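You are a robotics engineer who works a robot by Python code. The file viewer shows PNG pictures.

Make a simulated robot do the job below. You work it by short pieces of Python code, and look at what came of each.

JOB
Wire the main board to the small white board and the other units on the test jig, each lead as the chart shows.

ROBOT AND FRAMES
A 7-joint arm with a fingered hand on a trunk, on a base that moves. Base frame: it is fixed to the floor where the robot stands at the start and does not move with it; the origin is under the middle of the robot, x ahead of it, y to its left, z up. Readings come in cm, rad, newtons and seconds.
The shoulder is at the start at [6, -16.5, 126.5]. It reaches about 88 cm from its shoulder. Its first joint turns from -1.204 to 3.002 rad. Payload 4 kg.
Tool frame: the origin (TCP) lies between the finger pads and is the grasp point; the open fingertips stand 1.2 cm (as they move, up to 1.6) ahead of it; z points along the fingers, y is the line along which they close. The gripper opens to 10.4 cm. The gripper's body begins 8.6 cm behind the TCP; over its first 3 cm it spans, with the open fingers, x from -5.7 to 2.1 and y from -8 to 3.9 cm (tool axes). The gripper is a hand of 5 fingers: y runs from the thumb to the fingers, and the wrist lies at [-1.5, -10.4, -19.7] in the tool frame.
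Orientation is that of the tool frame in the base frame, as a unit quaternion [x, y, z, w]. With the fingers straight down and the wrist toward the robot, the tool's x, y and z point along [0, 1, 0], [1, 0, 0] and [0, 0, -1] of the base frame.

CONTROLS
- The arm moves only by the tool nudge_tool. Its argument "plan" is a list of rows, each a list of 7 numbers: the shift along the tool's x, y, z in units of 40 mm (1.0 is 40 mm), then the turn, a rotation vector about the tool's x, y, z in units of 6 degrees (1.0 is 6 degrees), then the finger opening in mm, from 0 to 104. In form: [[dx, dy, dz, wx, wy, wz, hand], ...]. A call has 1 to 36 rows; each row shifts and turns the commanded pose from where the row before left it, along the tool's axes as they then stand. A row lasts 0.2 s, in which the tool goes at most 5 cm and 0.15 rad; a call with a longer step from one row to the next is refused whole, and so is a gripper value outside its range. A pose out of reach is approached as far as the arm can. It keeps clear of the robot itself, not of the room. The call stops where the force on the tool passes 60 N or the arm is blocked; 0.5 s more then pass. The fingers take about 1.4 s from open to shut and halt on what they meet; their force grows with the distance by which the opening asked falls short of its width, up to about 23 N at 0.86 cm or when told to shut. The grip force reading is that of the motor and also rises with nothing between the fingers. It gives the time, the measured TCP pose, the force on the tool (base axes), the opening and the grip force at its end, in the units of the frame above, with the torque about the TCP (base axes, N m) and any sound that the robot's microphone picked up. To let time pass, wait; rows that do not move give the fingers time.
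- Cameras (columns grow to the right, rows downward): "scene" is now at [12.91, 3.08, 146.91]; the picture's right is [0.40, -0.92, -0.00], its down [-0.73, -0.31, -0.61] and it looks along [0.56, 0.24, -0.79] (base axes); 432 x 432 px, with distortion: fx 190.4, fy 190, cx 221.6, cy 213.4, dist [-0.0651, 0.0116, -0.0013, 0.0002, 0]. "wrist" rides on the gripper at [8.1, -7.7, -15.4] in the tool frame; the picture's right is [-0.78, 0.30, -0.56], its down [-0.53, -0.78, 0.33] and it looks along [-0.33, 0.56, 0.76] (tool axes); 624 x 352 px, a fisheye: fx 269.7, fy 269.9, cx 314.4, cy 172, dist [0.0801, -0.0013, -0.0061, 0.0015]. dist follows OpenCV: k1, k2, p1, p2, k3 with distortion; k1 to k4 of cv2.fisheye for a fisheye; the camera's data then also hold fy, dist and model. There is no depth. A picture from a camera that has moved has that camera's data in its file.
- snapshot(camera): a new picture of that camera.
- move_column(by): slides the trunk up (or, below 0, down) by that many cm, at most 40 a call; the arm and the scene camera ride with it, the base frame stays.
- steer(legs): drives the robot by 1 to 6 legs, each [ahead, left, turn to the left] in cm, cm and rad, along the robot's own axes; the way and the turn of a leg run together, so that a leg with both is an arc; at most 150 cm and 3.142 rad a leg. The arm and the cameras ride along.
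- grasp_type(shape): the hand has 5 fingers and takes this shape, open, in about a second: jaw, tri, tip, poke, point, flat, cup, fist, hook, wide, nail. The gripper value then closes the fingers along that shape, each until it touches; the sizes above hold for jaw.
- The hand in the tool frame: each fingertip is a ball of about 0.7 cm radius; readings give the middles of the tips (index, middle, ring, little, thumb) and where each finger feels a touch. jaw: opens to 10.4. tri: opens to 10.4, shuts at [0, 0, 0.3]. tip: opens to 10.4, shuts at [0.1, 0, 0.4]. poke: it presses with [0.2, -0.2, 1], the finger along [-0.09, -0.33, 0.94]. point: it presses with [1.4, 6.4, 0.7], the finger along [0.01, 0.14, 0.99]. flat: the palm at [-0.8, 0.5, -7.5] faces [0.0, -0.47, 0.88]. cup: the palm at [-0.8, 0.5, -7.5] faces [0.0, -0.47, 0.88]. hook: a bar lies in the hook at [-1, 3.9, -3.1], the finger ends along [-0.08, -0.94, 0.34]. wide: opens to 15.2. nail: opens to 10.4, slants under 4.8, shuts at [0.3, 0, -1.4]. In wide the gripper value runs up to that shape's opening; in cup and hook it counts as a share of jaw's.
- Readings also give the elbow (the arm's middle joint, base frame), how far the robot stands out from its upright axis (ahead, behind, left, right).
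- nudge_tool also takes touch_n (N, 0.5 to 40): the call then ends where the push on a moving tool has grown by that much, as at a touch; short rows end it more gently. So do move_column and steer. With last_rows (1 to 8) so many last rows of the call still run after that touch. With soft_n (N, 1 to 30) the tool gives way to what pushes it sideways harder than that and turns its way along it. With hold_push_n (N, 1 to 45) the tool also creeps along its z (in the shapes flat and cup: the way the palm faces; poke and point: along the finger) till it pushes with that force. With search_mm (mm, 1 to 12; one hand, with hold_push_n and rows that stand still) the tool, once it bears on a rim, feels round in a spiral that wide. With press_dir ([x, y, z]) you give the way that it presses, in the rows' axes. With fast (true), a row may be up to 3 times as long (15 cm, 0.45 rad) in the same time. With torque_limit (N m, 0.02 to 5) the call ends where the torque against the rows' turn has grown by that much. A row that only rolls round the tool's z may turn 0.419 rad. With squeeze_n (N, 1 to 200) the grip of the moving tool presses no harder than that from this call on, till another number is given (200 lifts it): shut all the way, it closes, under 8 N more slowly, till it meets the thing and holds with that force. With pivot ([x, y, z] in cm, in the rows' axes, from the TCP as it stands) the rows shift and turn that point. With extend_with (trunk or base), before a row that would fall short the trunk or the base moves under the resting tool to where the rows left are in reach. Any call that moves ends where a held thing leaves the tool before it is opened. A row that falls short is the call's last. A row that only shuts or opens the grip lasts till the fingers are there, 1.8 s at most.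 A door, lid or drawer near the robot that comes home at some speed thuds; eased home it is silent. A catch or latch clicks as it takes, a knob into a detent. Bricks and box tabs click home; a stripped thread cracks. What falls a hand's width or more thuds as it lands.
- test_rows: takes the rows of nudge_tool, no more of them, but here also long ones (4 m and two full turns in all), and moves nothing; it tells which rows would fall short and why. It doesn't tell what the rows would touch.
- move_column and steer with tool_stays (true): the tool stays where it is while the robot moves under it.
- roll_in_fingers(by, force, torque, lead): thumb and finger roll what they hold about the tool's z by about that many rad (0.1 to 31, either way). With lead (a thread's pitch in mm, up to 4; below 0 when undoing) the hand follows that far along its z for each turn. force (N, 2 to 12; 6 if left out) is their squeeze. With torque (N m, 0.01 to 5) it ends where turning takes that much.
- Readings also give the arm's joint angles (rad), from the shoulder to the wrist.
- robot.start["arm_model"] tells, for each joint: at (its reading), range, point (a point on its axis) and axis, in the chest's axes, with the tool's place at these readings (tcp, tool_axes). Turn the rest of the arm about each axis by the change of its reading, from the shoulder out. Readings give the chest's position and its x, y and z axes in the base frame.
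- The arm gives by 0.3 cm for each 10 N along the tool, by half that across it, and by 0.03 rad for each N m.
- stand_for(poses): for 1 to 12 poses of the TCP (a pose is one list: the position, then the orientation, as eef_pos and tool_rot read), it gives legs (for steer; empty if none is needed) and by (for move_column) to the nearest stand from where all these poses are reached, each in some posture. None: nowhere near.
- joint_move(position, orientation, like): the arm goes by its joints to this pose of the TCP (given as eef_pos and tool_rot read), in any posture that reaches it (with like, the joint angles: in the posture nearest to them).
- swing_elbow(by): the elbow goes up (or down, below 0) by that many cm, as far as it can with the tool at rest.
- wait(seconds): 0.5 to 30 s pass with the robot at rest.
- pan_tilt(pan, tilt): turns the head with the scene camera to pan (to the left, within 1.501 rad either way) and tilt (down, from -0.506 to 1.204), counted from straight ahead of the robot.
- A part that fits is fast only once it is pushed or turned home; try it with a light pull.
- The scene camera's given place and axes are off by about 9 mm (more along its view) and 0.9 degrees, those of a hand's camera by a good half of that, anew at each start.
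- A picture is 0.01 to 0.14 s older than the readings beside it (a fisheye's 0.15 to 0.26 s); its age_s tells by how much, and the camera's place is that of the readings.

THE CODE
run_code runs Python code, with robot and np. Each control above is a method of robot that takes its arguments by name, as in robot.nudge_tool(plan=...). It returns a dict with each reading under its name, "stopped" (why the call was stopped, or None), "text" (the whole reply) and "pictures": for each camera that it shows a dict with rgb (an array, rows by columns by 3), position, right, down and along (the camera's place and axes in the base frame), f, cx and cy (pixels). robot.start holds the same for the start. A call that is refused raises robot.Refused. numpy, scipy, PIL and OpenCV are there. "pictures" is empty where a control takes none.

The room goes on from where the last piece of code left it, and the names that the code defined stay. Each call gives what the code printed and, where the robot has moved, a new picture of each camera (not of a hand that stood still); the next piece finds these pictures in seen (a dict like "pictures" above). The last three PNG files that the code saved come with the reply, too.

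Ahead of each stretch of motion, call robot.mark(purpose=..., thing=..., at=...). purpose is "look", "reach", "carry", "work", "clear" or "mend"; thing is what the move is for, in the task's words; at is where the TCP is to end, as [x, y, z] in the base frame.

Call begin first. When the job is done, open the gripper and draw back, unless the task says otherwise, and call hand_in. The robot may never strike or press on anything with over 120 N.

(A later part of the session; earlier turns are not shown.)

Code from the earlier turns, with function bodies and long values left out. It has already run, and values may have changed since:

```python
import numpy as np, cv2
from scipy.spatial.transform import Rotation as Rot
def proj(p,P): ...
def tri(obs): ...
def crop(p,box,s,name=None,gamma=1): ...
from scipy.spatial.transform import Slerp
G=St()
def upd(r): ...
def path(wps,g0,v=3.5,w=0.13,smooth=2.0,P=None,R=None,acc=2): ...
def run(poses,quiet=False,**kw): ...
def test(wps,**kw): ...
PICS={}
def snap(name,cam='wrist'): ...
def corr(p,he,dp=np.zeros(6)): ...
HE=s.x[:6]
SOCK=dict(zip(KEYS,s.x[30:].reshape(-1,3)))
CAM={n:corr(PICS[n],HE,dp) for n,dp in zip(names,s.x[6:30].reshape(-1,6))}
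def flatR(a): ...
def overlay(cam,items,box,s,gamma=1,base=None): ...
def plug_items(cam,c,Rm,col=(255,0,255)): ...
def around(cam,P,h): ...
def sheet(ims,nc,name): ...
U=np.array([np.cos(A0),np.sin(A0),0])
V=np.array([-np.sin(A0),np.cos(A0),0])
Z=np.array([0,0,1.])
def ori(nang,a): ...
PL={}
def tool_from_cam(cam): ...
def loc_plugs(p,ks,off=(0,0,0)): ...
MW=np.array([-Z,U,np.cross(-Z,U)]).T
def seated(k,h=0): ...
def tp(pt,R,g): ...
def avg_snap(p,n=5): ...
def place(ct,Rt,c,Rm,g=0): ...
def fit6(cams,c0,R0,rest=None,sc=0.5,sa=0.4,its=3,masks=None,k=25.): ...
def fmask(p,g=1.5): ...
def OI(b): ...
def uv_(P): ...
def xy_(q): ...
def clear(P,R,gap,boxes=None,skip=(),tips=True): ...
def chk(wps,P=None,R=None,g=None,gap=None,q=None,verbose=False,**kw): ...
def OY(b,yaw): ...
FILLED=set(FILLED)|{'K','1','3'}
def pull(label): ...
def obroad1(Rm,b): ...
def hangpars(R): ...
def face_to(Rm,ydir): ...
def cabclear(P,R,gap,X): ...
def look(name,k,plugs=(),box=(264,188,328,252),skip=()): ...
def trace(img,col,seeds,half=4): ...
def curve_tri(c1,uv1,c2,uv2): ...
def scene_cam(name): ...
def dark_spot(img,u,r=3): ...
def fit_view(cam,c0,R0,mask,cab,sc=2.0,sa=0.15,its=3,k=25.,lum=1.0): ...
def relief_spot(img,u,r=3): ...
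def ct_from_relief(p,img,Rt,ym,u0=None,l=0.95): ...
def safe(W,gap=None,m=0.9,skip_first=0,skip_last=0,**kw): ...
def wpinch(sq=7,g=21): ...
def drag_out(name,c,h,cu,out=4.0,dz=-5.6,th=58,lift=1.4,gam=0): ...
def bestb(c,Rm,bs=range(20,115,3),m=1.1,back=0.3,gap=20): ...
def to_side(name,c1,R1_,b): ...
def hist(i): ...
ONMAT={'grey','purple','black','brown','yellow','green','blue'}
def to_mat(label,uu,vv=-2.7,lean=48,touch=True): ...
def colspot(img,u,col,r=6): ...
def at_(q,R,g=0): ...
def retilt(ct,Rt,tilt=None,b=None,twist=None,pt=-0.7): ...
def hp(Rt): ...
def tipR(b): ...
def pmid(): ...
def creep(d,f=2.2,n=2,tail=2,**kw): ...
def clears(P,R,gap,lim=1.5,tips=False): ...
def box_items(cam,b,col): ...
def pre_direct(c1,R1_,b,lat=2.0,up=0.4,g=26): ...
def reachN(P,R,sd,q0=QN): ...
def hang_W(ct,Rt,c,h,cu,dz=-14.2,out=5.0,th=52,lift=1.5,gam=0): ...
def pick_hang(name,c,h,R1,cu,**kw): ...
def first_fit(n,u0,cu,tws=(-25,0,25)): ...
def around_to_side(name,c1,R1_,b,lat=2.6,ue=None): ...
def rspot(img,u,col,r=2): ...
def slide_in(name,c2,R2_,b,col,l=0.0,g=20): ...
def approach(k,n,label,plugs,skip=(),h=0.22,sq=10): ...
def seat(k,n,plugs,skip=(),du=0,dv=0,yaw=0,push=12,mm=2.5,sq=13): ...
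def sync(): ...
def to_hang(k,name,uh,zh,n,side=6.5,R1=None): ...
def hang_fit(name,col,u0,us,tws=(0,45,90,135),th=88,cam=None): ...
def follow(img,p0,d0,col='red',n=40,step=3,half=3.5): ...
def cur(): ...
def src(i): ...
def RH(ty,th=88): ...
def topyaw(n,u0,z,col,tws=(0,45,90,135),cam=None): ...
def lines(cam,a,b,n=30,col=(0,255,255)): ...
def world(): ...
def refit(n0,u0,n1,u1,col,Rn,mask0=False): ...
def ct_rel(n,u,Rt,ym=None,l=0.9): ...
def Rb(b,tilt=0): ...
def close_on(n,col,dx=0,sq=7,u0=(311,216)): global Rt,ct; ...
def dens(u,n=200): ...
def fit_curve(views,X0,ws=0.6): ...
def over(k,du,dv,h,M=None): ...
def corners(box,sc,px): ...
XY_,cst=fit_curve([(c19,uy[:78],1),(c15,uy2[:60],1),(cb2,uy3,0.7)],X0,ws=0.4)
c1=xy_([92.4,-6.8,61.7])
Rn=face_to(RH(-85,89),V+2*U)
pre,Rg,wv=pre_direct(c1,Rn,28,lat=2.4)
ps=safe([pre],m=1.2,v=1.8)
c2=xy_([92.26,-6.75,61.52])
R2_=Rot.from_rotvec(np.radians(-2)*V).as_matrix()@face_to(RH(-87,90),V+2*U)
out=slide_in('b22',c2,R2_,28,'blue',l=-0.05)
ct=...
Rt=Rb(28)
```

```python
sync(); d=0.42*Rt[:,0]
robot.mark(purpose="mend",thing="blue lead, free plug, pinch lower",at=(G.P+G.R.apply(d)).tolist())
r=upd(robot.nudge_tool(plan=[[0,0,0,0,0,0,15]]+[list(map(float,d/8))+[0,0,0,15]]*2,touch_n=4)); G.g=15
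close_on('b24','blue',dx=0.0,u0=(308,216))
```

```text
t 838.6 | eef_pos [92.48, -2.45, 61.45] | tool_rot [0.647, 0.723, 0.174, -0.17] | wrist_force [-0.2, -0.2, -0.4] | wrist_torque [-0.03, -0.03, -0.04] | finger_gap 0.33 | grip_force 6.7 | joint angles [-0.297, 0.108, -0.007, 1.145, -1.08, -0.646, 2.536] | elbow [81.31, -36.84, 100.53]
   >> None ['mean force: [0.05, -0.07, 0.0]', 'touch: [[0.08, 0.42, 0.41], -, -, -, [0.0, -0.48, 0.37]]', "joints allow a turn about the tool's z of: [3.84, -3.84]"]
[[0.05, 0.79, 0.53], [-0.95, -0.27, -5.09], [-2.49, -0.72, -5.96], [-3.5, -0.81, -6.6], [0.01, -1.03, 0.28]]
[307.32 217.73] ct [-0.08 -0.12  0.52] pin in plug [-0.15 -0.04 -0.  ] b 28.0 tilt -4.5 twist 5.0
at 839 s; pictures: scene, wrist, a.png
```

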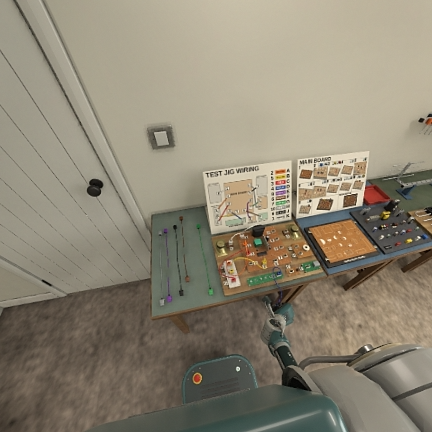

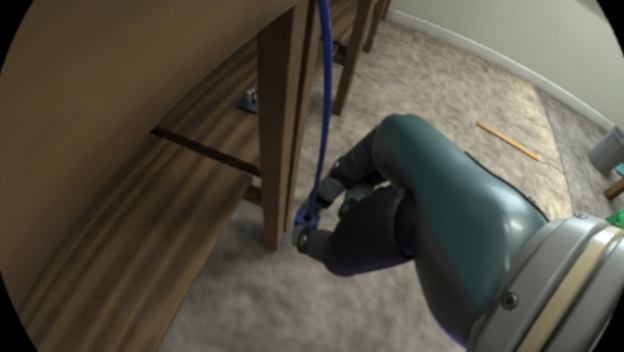

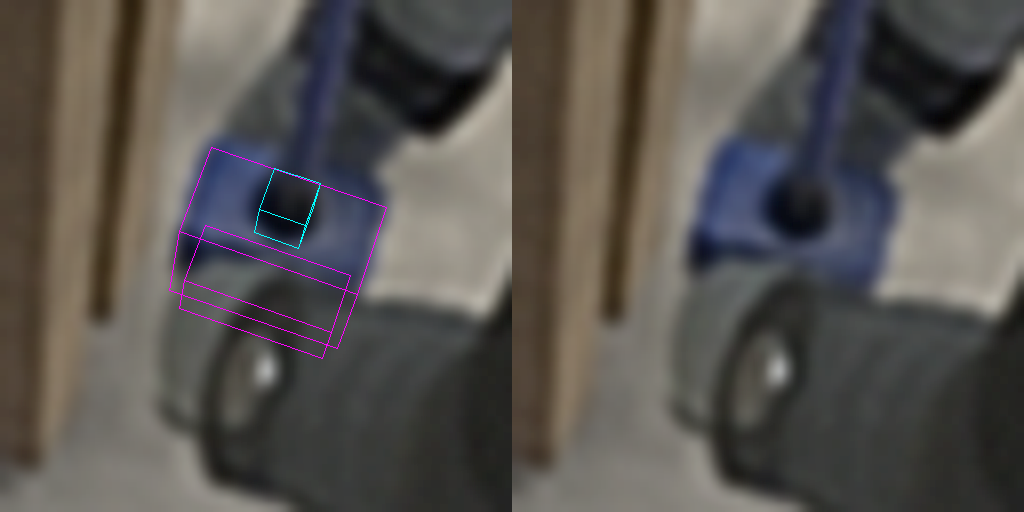

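```python
k='4'; sync(); Rt=retilt(ct,Rt,tilt=-3,twist=4)[1]; ct=np.array([-0.08,-0.1,0.58])
hv=place(ct,Rt,seated(k,0.71+0.7),MW); RA=hv[1]
W=[(G.P-3*V+1.0*Z,G.R,0),at_([92.5,-13,74],OY(28,-62)),at_([90,-11.5,86],OY(28,-25)),at_([85,-2,92],OY(28,-4)),at_([82.6,8.2,90.5],RA),at_([82.4,8.0,86],RA),hv]
ps=safe(W,gap=7,v=2.8,acc=3,m=0.8,smooth=2); chk(W,gap=7,v=2.8)
if ps:
    print([cabclear(p_,r_,7,XY_)[0] for p_,r_,g_ in ps])
    robot.mark(purpose="carry",thing="blue lead, free plug, to socket 4",at=place(ct,Rt,seated(k,1.4),MW)[0].tolist())
    r=run(ps,touch_n=6,squeeze_n=8); print(r['fingertips']); p=snap('tmp'); p=look('b25',k,plugs=['green'],box=(272,192,336,256))
```

```text
rows 25 clear [1.36, 2.71, 4.84, 7.43, 6.99, 6.86, 7.08, 6.96, 6.65, 6.74, 7.5, 8.56, 8.78, 8.0, 7.92, 8.67, 9, 9, 8.25, 7.82, 6.51, 4.3, 2.57, 1.82, 1.4] every row is in reach OK
rows 24 clear [1.58, 3.55, 6.15, 7.21, 6.82, 7.02, 7.01, 6.75, 6.63, 7.04, 8.06, 8.96, 8.37, 7.85, 8.21, 9, 9, 8.6, 8.09, 7.41, 5.46, 3.2, 2.04, 1.4] min (1.4, 'S4', [0.0, -1.2, 0.4]) arm (9.1, 'slab') ik 0.0 margin 0.1 q [ 0.23  1.06 -0.93  1.69  0.62 -0.25  1.04]
[9.13, 10.11, 11.24, 12.57, 14.14, 16.05, 17.53, 16.42, 15.12, 14.05, 13.26, 12.54, 11.4, 9.75, 8.44, 7.81, 6.29, 4.4, 3.02, 1.99, 1.64, 1.13, 0.25, -0.14, -0.31]
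t 862.2 | eef_pos [81.87, 11.33, 83.84] | tool_rot [0.006, 0.97, 0.025, -0.24] | wrist_force [0.4, 0.3, 0.2] | wrist_torque [-0.01, 0.01, -0.02] | finger_gap 0.0 | grip_force 7.5 | joint angles [0.182, 1.054, -0.862, 1.714, 0.63, -0.281, 1.004] | elbow [106.25, -24.16, 115.84]
   >> None ['touch: [[0.06, 0.25, 0.46], -, -, -, [0.02, -0.56, 0.4]]', "joints allow a turn about the tool's z of: [2.793, -0.175]"]
   err [-0.1  -0.12  0.05] [-0.39 -0.17 -0.05]
[[0.05, 0.79, 0.53], [-0.74, -0.22, -5.98], [-2.48, -0.38, -6.63], [-3.72, -0.56, -7.13], [-0.15, -1.04, 0.25]]
loc d [ 0.14 -0.07 -0.12] {'green': 0.0}
nose [ 0.03 -0.16  0.72] pinch over socket [-0.02 -0.22  2.29]
at 862 s; pictures: scene, wrist, a.png
```

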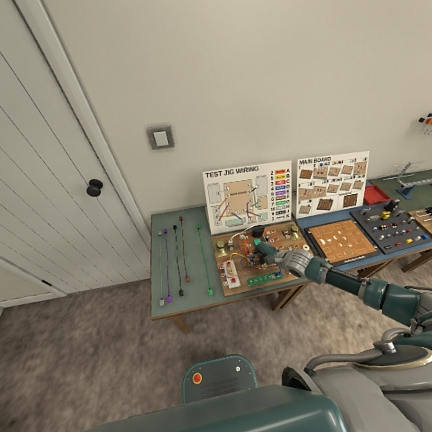

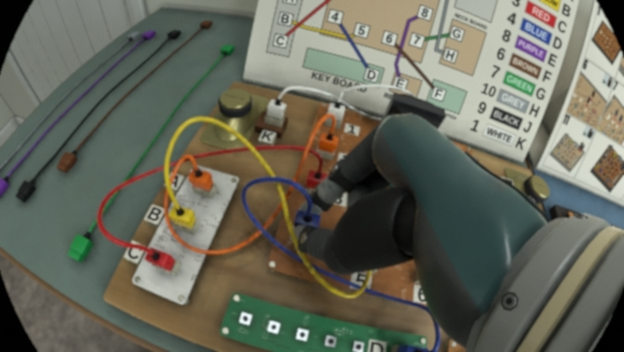

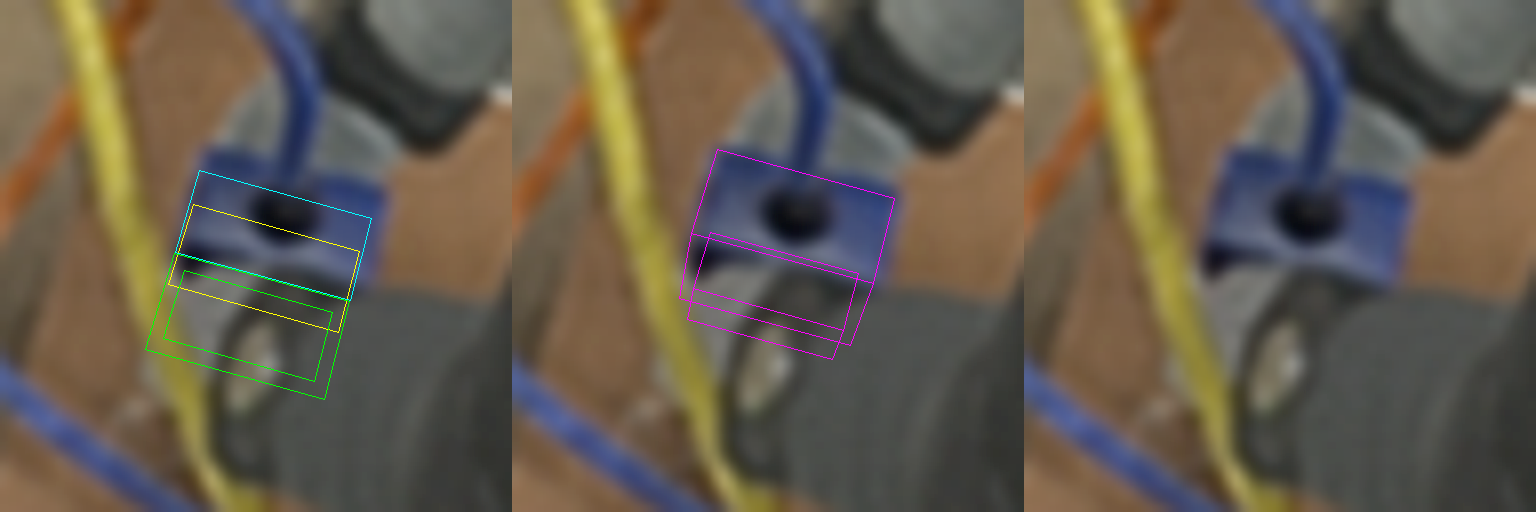

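```python
Rt=retilt(ct,Rt,tilt=-4,twist=7)[1]; ct=np.array([-0.1,-0.13,0.56])
p=approach(k,'b26',"blue lead, plug into socket 4",['green'],h=0.22)
```

```text
t 863.1 | eef_pos [81.87, 11.52, 83.3] | tool_rot [0.029, 0.969, 0.042, -0.242] | wrist_force [0.0, -0.3, 0.6] | wrist_torque [-0.01, -0.06, 0.04] | finger_gap 0.0 | grip_force 10.6 | joint angles [0.084, 1.0, -0.745, 1.71, 0.52, -0.298, 1.065] | elbow [105.19, -25.63, 114.16]
   >> None ['touch: [[0.11, 0.41, 0.38], -, -, -, [0.05, -0.65, 0.43]]', "joints allow a turn about the tool's z of: [2.793, -5.411]"]
   err [-0.08  0.06 -0.  ] [-0.13  0.13 -0.07]
[[0.05, 0.79, 0.53], [-0.74, -0.22, -5.98], [-2.48, -0.38, -6.63], [-3.72, -0.56, -7.13], [-0.15, -1.04, 0.25]]
loc d [ 0.05 -0.14 -0.05] {'green': 0.0}
nose [ 0.03 -0.1   0.22] pinch over socket [-0.05 -0.1   1.83]
at 863 s; pictures: scene, wrist, a.png
```

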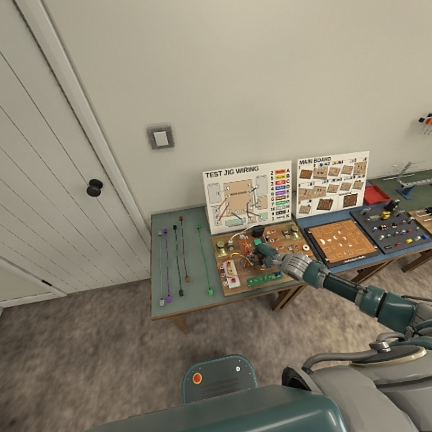

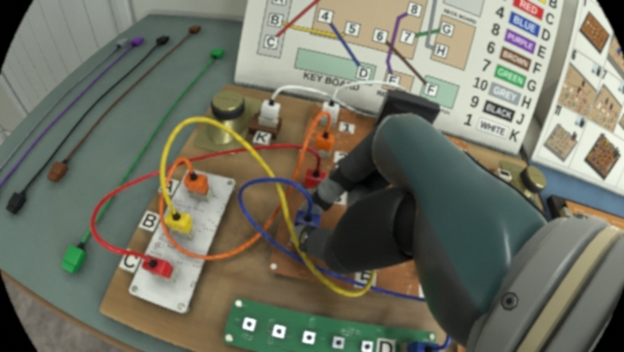

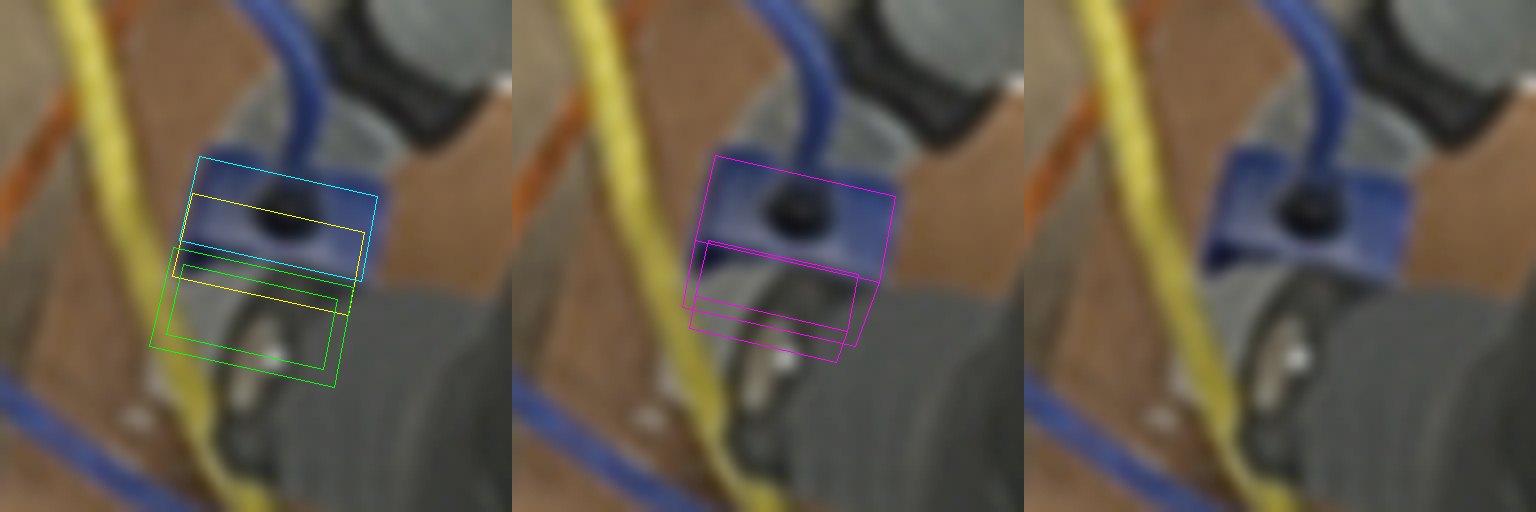

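```python
ok=seat(k,'b27',['green'],du=-0.04,dv=0.08,yaw=0); print(ok)
```

```text
down [81.88, 11.44, 82.77] [0.7, -1.1, 0.0] True
t 870.0 | eef_pos [81.88, 11.52, 82.2] | tool_rot [0.028, 0.968, 0.044, -0.244] | wrist_force [-0.5, -0.6, 2.0] | wrist_torque [-0.01, -0.01, -0.01] | finger_gap 0.04 | grip_force 13.4 | joint angles [0.084, 0.976, -0.752, 1.674, 0.517, -0.274, 1.049] | elbow [105.1, -25.65, 113.75]
   >> stopped in row 6: it sank and bears again, or is held from two sides; the commanded pose is now the measured one ['mean force: [0.45, -1.25, 5.66]', 'touch: [[0.11, 0.32, 0.37], -, -, -, [-0.02, -0.64, 0.47]]', "joints allow a turn about the tool's z of: [2.967, -5.411]", 'the tool went since the first touch: [-0.01, -0.01, -0.43]', 'heard: snap', 'stopped in row 6: it sank and bears again, or is held from two sides; the commanded pose is now the measured one']
[[0.09, 0.67, 0.5], [-0.74, -0.22, -5.98], [-2.48, -0.38, -6.63], [-3.72, -0.56, -7.13], [-0.02, -1.07, 0.34]]
loc d [ 0.09 -0.05 -0.08] {'green': 0.0}
nose [-0.05 -0.01 -0.96] pinch over socket [-0.11 -0.05  0.62]
True
at 870 s; pictures: scene, wrist, a.png
```

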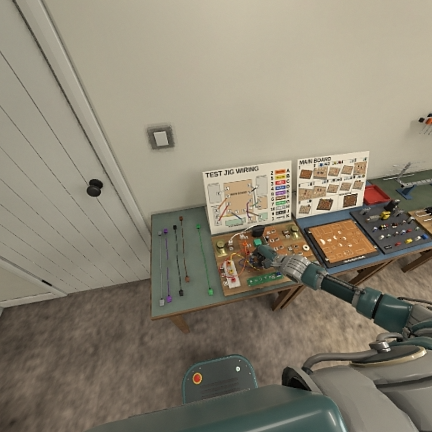

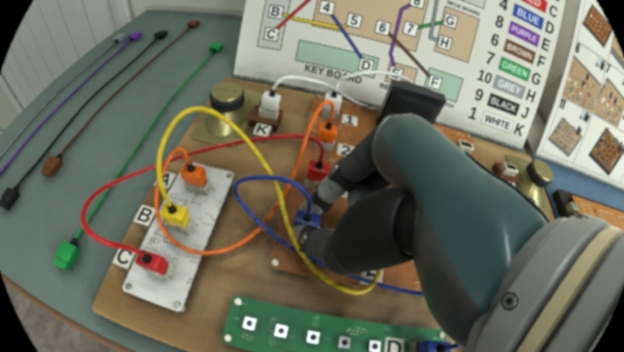

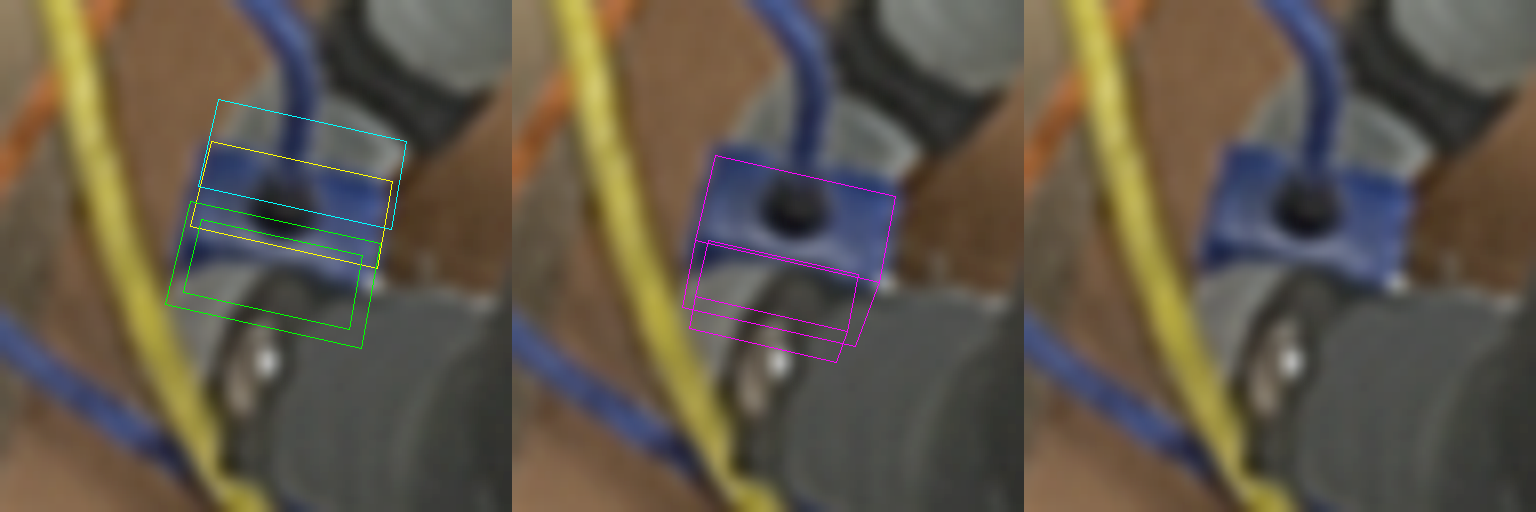

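```python
FILLED.add(k); sync(); r=pull('blue lead, plug in socket 4')
held=r['wrist_force'][2]<-2; sync()
W=[(G.P+2.0*Z+0.8*U,G.R,14),(G.P+7*Z+2.5*U,G.R,14),(G.P+12*Z+2*U-3*V,G.R,14)]
G.g=14; ps=safe(W,m=0.3,skip_first=2,v=2.2); G.g=0
if ps and held:
    robot.mark(purpose="clear",thing="blue lead, plug in socket 4",at=W[-1][0].tolist())
    r=run([(G.P,G.R,14)],quiet=True); r=run(ps,touch_n=5)
    p=snap('tmp'); p=snap('k0'); crop(p,(180,100,460,352),4,'a.png',gamma=0.8)
    name='black'; c,h=PL[name]; R1=ori(h,18); hov=tp(c+np.array([0,0.6,2.2]),R1,23); sl=Slerp([0,1],Rot.concatenate([G.R,R1]))
    W=[(xy_([72,0,97]),sl(0.35),20),(np.array([56,6,90.]),sl(0.92),23),hov]; print(test(W)); chk(W); print(uv_(c),np.degrees(h))
```

```text
t 871.2 | eef_pos [81.8, 11.59, 82.25] | tool_rot [0.028, 0.969, 0.043, -0.243] | wrist_force [0.5, -0.5, -5.0] | wrist_torque [0.03, 0.0, -0.05] | finger_gap 0.0 | grip_force 13.1 | joint angles [0.077, 0.977, -0.745, 1.682, 0.511, -0.283, 1.052] | elbow [104.79, -25.48, 113.5]
   >> None ['touch: [[0.15, 0.3, 0.33], -, -, -, [-0.15, -0.59, 0.42]]', "joints allow a turn about the tool's z of: [2.967, -5.411]"]
rows 9 clear [-0.28, -0.04, 1.56, 3.37, 5.17, 6.93, 8.72, 9, 9] every row is in reach OK
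t 879.6 | eef_pos [83.94, 8.58, 94.52] | tool_rot [0.028, 0.969, 0.044, -0.243] | wrist_force [0.2, 0.7, 0.5] | wrist_torque [0.03, 0.01, -0.02] | finger_gap 1.45 | grip_force 0.1 | joint angles [-0.082, 1.314, -0.541, 2.058, 0.534, -0.377, 1.274] | elbow [110.23, -27.75, 123.78]
   >> None ["joints allow a turn about the tool's z of: [2.443, -0.175]"]
   err [ 0.   -0.11  0.27] [ 0.11 -0.   -0.03]
every row is in reach
fingertips at the last pose, as now bent (base frame): [[50.7, 5.7, 80.9], [52.3, 8.3, 85.5], [52.5, 10.2, 85.7], [52.5, 11.5, 86.0], [53.6, 6.1, 81.0]]
rows 18 clear [9, 9, 9, 9, 9, 9, 9, 9, 9, 9, 9, 9, 9, 9, 6.98, 4.0, 1.87, 1.15] min (1.15, 'Pblack', [0.0, -2.0, 0.4]) arm (13.5, 'SA') ik 0.0 margin 0.37 q [ 0.73  0.26 -1.25  1.15  1.54 -1.1  -0.94]
[52.27  2.73 78.54] -85.43975639135404
at 880 s; pictures: scene, wrist, a.png
```

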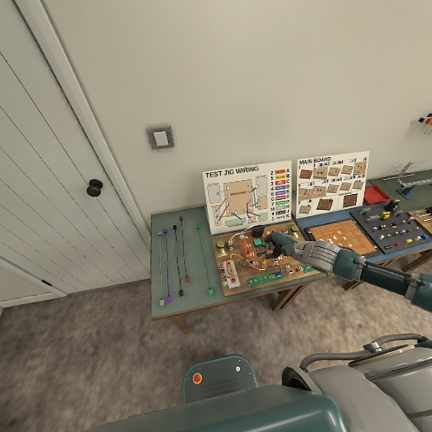

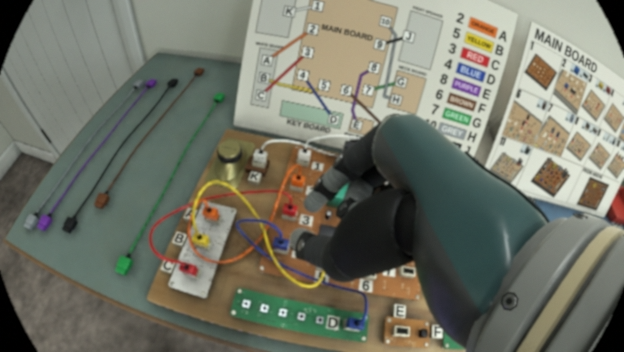

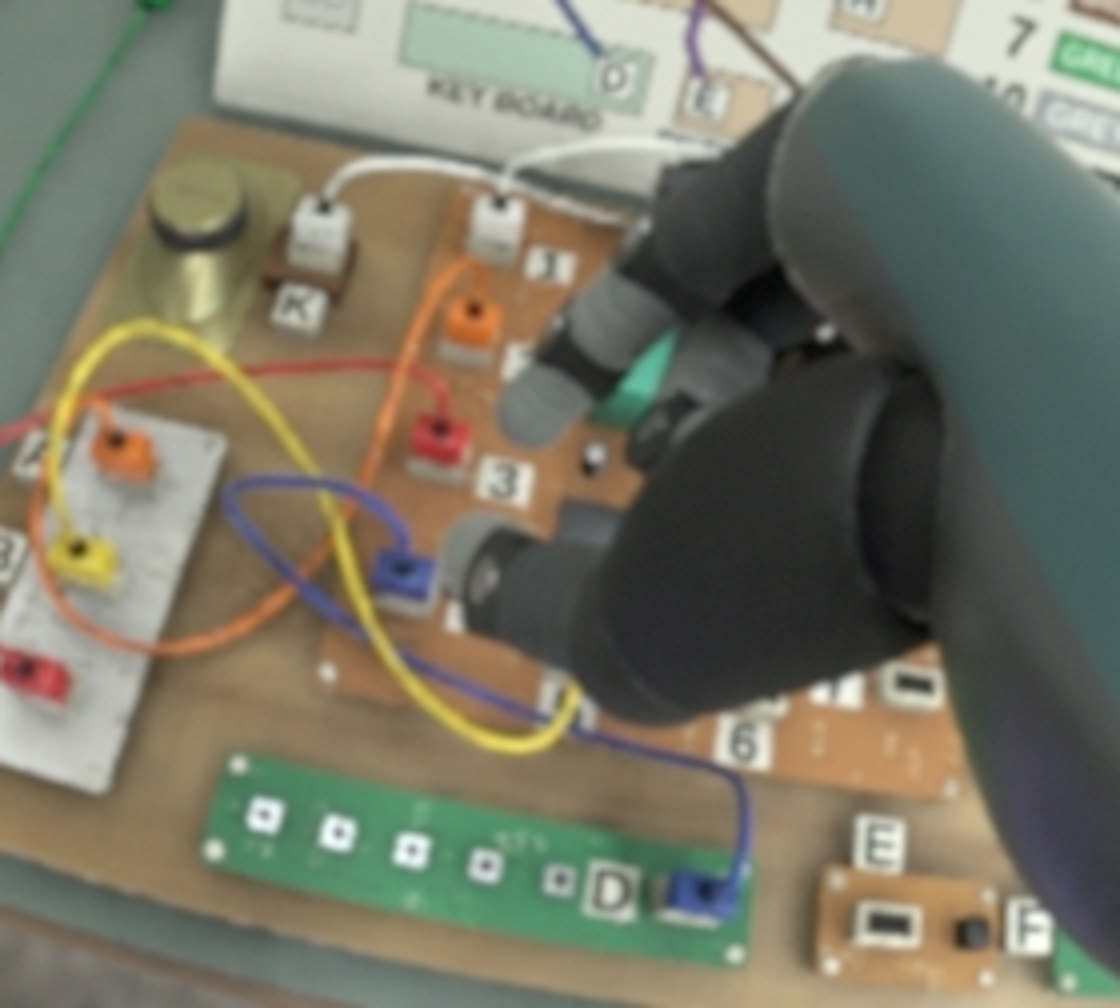

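```python
ps=safe(W,m=0.9)
if ps:
    robot.mark(purpose="reach",thing="black lead, near plug",at=tp(c+0.45*Z,R1,0)[0].tolist())
    r=run(ps,touch_n=8)
    p=snap('tmp'); p=snap('k1'); cam,ob=loc_plugs(p,['black','purple','grey']); CAM['k1']=cam
    print('tool by cam',tool_from_cam(cam)[0]-G.P,{k_:(proj(cam,PL[k_][0])[0]-ob[k_]).round(1) for k_ in ob})
    overlay(cam,sum([plug_items(cam,PL[k_][0],flatR(PL[k_][1])) for k_ in ob],[]),(180,100,400,290),4).save('a.png')
```

```text
rows 18 clear [9, 9, 9, 9, 9, 9, 9, 9, 9, 9, 9, 9, 9, 9, 6.98, 4.0, 1.87, 1.15] every row is in reach OK
t 896.7 | eef_pos [52.08, 6.22, 81.18] | tool_rot [0.725, -0.671, 0.113, 0.106] | wrist_force [-0.4, 0.4, -0.2] | wrist_torque [0.01, -0.02, -0.01] | finger_gap 2.2 | grip_force 0.0 | joint angles [0.745, 0.278, -1.281, 1.176, 1.557, -1.079, -0.93] | elbow [84.82, -6.11, 109.6]
   >> None ["joints allow a turn about the tool's z of: [3.316, -0.873]"]
   err [0.08 0.3  0.07] [ 0.16  0.13 -0.15]
loc n 3 d [ 0.07 -0.1  -0.13] [-0.02 -0.02 -0.05]
tool by cam [ 0.04 -0.25 -0.09] {'black': array([-0.7, -0.1]), 'purple': array([0.2, 0. ]), 'grey': array([0.1, 0.1])}
at 897 s; pictures: scene, wrist, a.png
```

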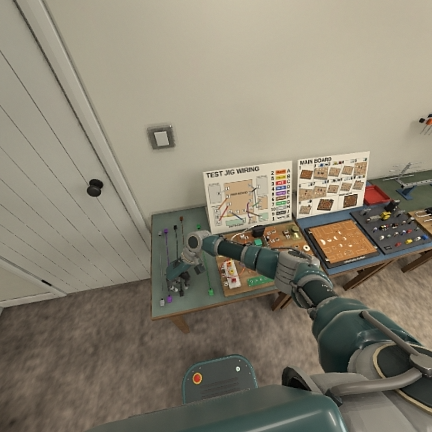

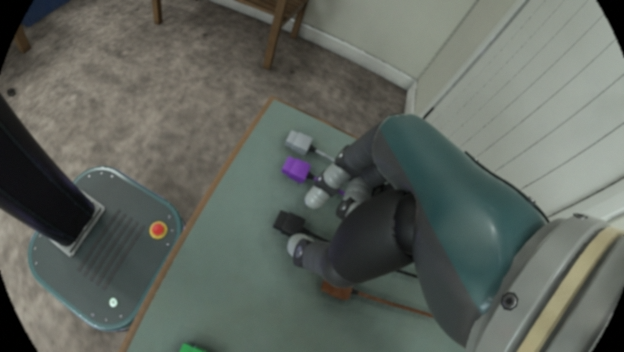

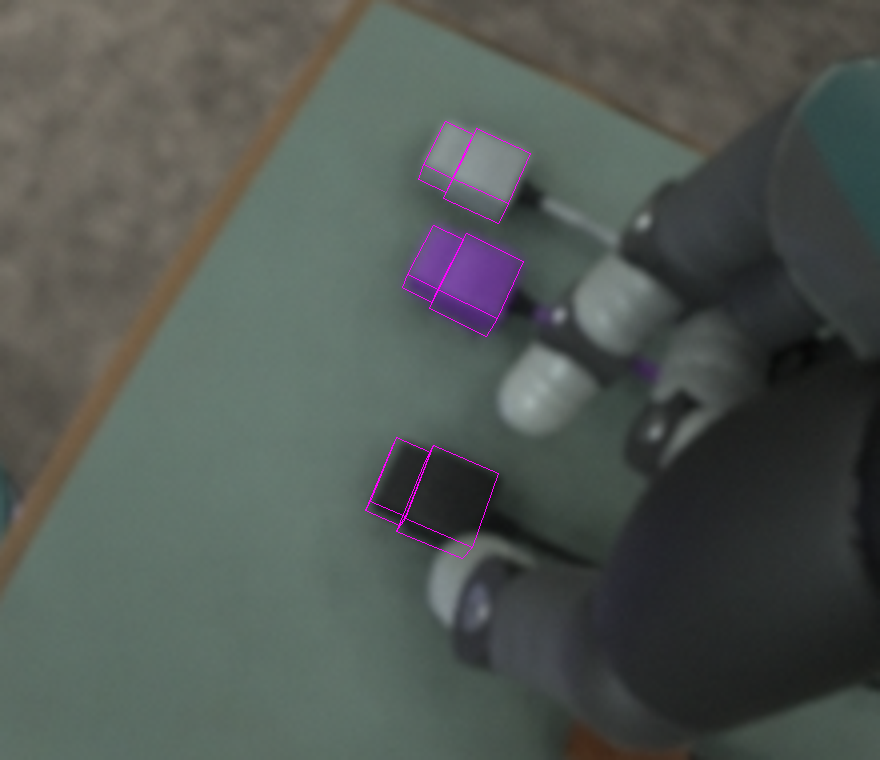

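```python
G.P,G.R=tool_from_cam(cam); ONMAT.discard('black'); cu=52.8
r=pick_hang(name,c,h,R1,cu)
if r:
    p=snap('tmp'); p=snap('k2'); s=snap('sk2','scene'); sheet([crop(p,(230,150,390,290),5,gamma=0.7),crop(s,(140,215,250,355),5,gamma=0.7)],2,'a.png')
```

```text
touch [51.94, 5.48, 79.24] [0.2, 0.6, 2.3] [None, None, None, None, [-0.6, -2.04, 1.12]]
pinch 1.05 3.1 [[0.16, 0.78, 0.38], None, None, None, [-0.22, -1.18, 0.57]]
rows 14 clear [0.34, 1.02, 1.42, 1.18, 1.01, 2.05, 3.32, 3.58, 3.42, 3.42, 3.55, 3.64, 4.34, 4.63] every row is in reach OK
t 904.6 | eef_pos [52.94, -7.31, 65.07] | tool_rot [0.693, -0.66, -0.209, -0.203] | wrist_force [-0.2, 0.3, 0.9] | wrist_torque [0.01, -0.01, 0.02] | finger_gap 1.24 | grip_force 2.7 | joint angles [-0.03, 0.326, -1.121, 1.326, -0.293, -0.199, -0.356] | elbow [86.91, -28.97, 101.0]
   >> None ['touch: [[0.06, 0.7, 0.42], -, -, -, [0.06, -1.0, 0.45]]', "joints allow a turn about the tool's z of: [0.698, -2.269]"]
   err [-0.08 -0.22  0.05] [-0.13  0.12  0.03]
at 905 s; pictures: scene, wrist, a.png
```

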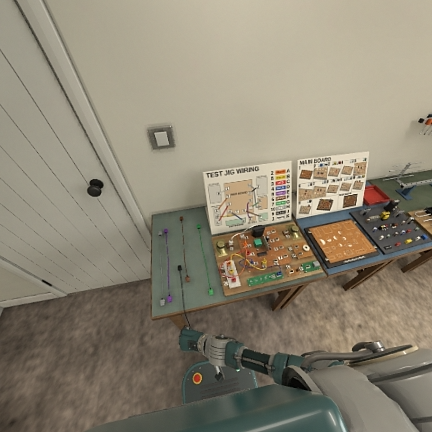

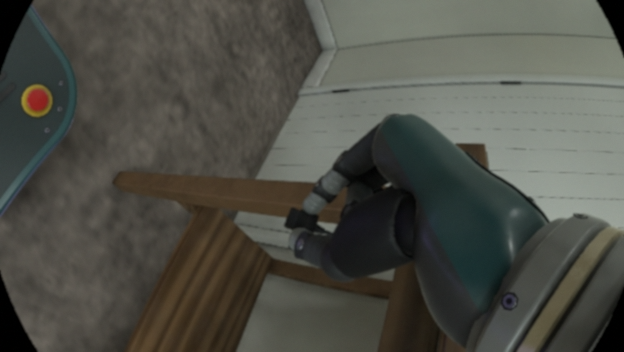

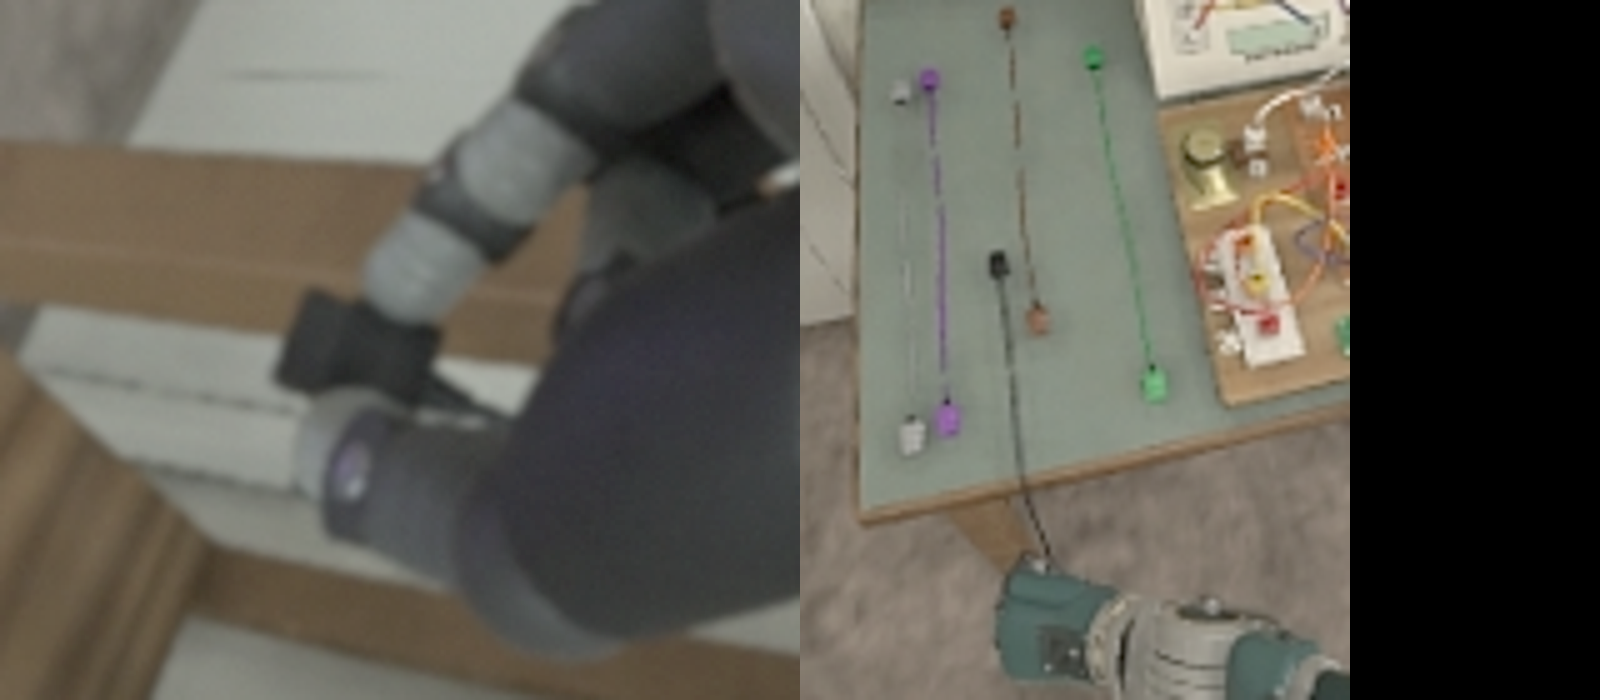

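```python
def let_hang(n,dv=1.5):
    sync(); w=(G.P+dv*V-0.3*Z,G.R,0); print(clear(w[0],w[1],30))
    r=run(path([w],0,v=1.0,acc=1)+[(w[0],w[1],30)]); r=upd(robot.wait(seconds=0.5))
    p=snap('tmp'); p=snap(n); s=scene_cam('s'+n)
    sheet([crop(p,(230,150,390,290),5,gamma=0.7),crop(s,(140,215,250,355),5,gamma=0.7)],2,'a.png'); return p
p=let_hang('k3')
```

```text
(3.54, 'slab', [-4.2, 2.0, -8.0])
t 906.9 | eef_pos [52.97, -5.6, 64.85] | tool_rot [0.693, -0.66, -0.209, -0.203] | wrist_force [-0.4, -0.6, 0.0] | wrist_torque [0.01, -0.01, 0.0] | finger_gap 2.96 | grip_force 0.1 | joint angles [0.017, 0.318, -1.145, 1.285, -0.262, -0.187, -0.349] | elbow [86.45, -27.75, 100.81]
   >> None ["joints allow a turn about the tool's z of: [0.698, -2.269]"]
   err [0.1  0.21 0.08] [0. 0. 0.]
scene shift [-0.4 -0.4]
at 907 s; pictures: scene, wrist, a.png
```

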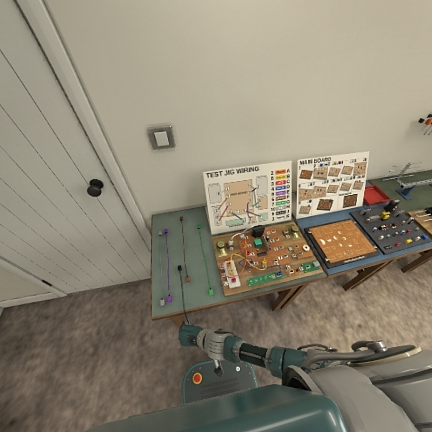

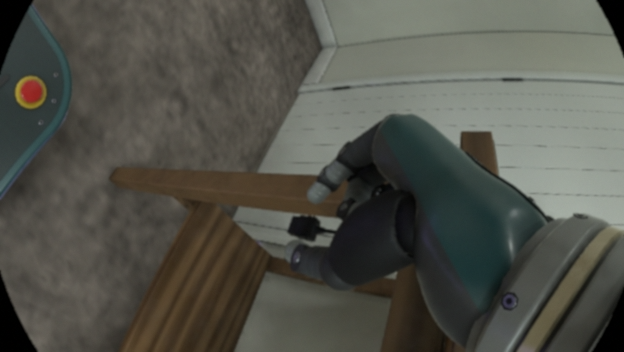

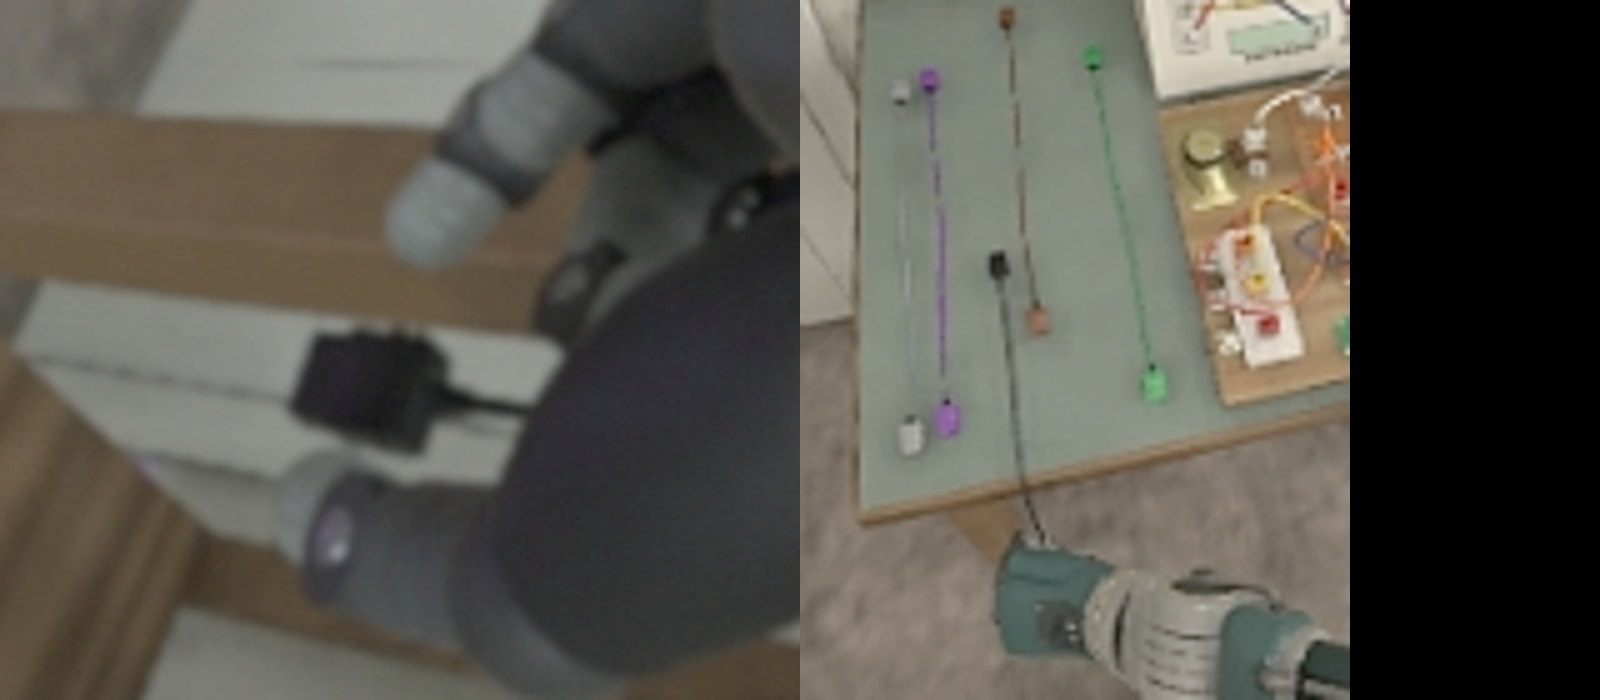

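```python
c1,R1_=first_fit('k3',(304,228),52.6)
print([(b,clear(*tp(c1,obroad1(face_to(R1_,V+0.3*U),b),20))[:2]) for b in (14,18,22,26,30)])
for kk in ('9','J','10'):
    print(kk,[(b,clears(*tp(SOCK[kk]+0.9*Z,OI(b),7),lim=1.5),test([tp(SOCK[kk]+6*Z,OI(b),7),tp(SOCK[kk]+0.9*Z,OI(b),7)]).split('\n')[0][:60]) for b in (15,20,25)])
```

```text
-25 [52.56 -6.56 63.77] droop 83 gam 147 t-yaw 5 t_z -0.11 6.8
0 [52.58 -6.63 63.79] droop 82 gam 149 t-yaw 6 t_z -0.12 6.65
25 [52.5  -6.45 63.7 ] droop 83 gam 148 t-yaw 5 t_z -0.10 6.77
[(14, (1.28, 'slab')), (18, (1.38, 'slab')), (22, (1.53, 'slab')), (26, (1.71, 'slab')), (30, (1.93, 'slab'))]
9 [(15, {}, 'every row is in reach'), (20, {}, 'every row is in reach'), (25, {}, 'every row is in reach')]
J [(15, {'spk2': (0.93, [0.0, -2.1, -1.2])}, 'every row is in reach'), (20, {'spk2': (0.81, [0.0, -2.1, -1.2])}, 'every row is in reach'), (25, {'spk2': (0.69, [0.0, -2.1, -1.2])}, 'every row is in reach')]
10 [(15, {}, 'every row is in reach'), (20, {}, 'every row is in reach'), (25, {}, 'every row is in reach')]
at 907 s; pictures: scene, wrist, a.png
```

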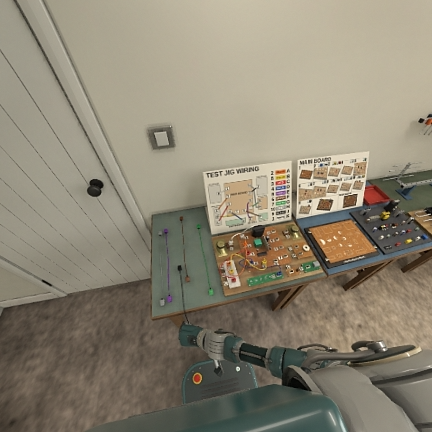

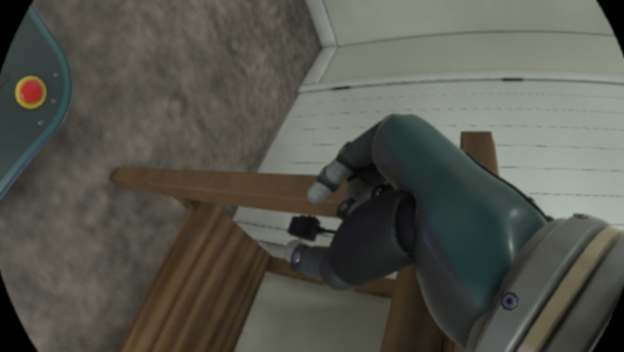

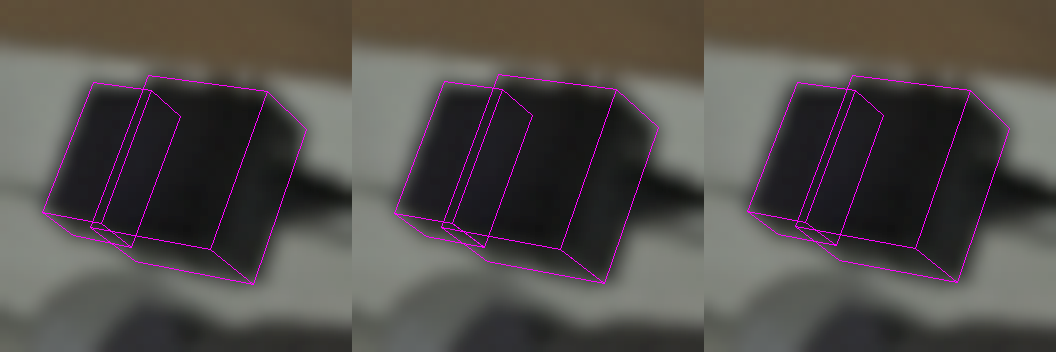

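```python
sync(); Rn=face_to(RH(0,89),V); r=around_to_side('black',xy_([52.5,-7.0,63.7]),Rn,24)
if r:
    p=snap('tmp'); p=snap('k4'); crop(p,(230,150,390,290),6,'a.png',gamma=0.6)
```

```text
6 [3.73, 4.3, 4.68, 4.78, 4.85, 5.02, 5.12, 4.75, 3.91, 2.97, 2.41, 2.03, 1.3, 1.17, 1.13] [-0.09, 0.65, 1.07, 1.73, 2.45, 3.2, 3.66, 3.5, 2.55, 1.72, 1.82, 1.89, 2.08, 1.99, 1.7] every row is in reach
rows 15 clear [3.73, 4.3, 4.68, 4.78, 4.85, 5.02, 5.12, 4.75, 3.91, 2.97, 2.41, 2.03, 1.3, 1.17, 1.13] min (1.13, 'slab', [0.7, 1.2, -8.5]) arm (8.1, 'slab') ik 0.0 margin 0.38 q [-0.3  -0.02 -0.36  1.29  0.15 -0.29  0.28]
t 910.6 | eef_pos [55.49, -4.47, 64.28] | tool_rot [-0.02, 0.977, -0.012, -0.21] | wrist_force [-1.4, 0.5, -0.2] | wrist_torque [0.0, -0.01, 0.01] | finger_gap 2.68 | grip_force 0.0 | joint angles [-0.311, -0.016, -0.361, 1.29, 0.152, -0.281, 0.278] | elbow [76.43, -37.65, 100.8]
   >> None ["joints allow a turn about the tool's z of: [0.0, -5.585]"]
   err [-0.05 -0.16 -0.18] [ 0.12  0.29 -0.17]
at 911 s; pictures: scene, wrist, a.png
```

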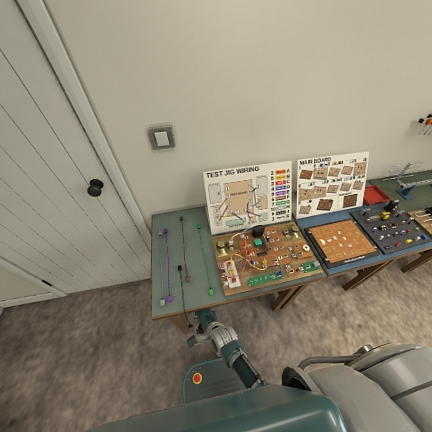

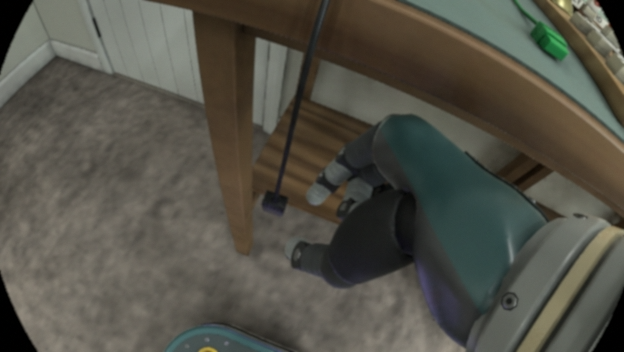

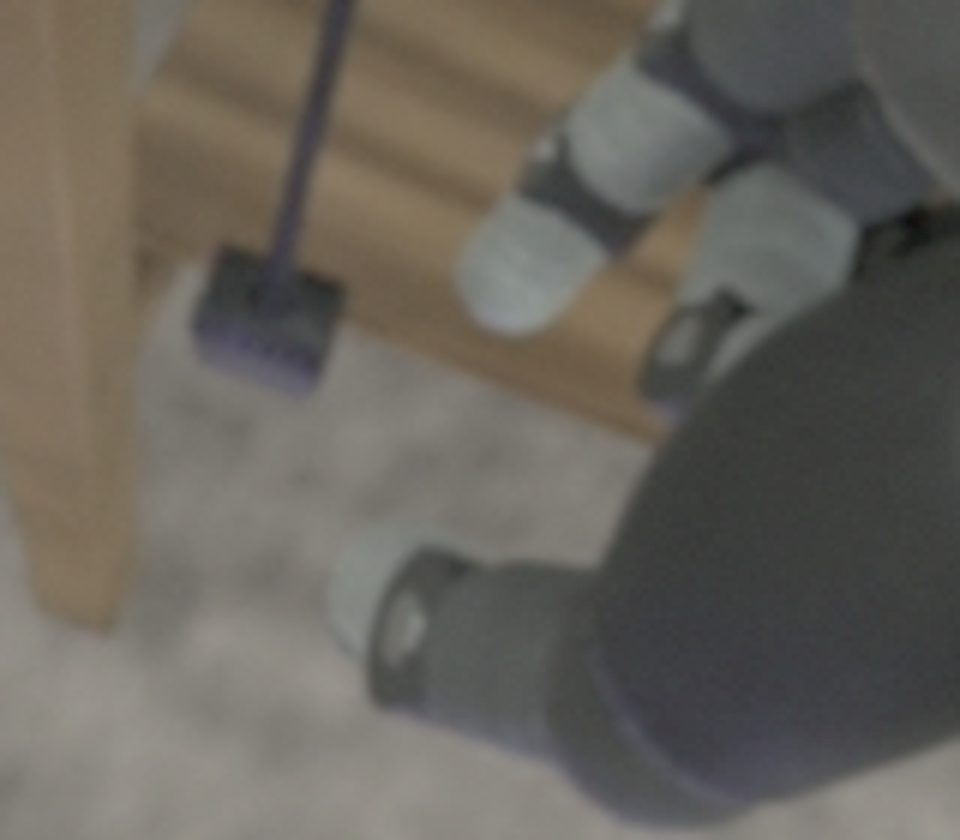

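```python
def refit_sil(n0,n1,c0,Rn,mask0=True,sc=0.5):
    p=PICS[n1]; cam=corr(p,HE); cam['rgb']=avg_snap(p,4).astype(np.uint8); CAM[n1]=cam; ca=CAM[n0]
    c2,R2_,e=fit6([ca,cam],c0,Rn,sc=sc,sa=0.15,masks=[fmask(PICS[n0],0.5) if mask0 else None,None]); print(uv_(c2),hangpars(R2_),e)
    c3,R3,e=fit6([cam],c2,R2_,sc=0.1,sa=0.15); print('single',uv_(c3),hangpars(R3),e)
    sheet([overlay(cm,plug_items(cm,c_,R_),around(cm,c_,22),8,0.55) for cm,c_,R_ in ((ca,c2,R2_),(cam,c2,R2_),(cam,c3,R3))],3,'a.png')
    return c2,R2_,c3,R3
cam=corr(PICS['k4'],HE); X1,e=tri([(CAM['k3'],(317,229)),(cam,(275.7,199.7))]); print(uv_(X1-0.9*Z),e)
c2,R2_,c3,R3=refit_sil('k3','k4',X1-0.9*Z,Rn)
print([(b,clear(*tp(c3,obroad1(face_to(R3,V),b),20))[:2]) for b in (18,22,26,30)])
```

```text
[52.52 -6.7  63.79] [array([ 0., -1.]), array([ 1.1, -0.1])]
[52.44 -6.38 63.65] droop 85 gam 159 t-yaw 3 t_z -0.08 5.781498721476992
single [52.31 -6.45 63.68] droop 85 gam 135 t-yaw 4 t_z -0.06 3.7674522534591146
[(18, (1.28, 'slab')), (22, (1.44, 'slab')), (26, (1.63, 'slab')), (30, (1.87, 'slab'))]
at 911 s; pictures: a.png
```

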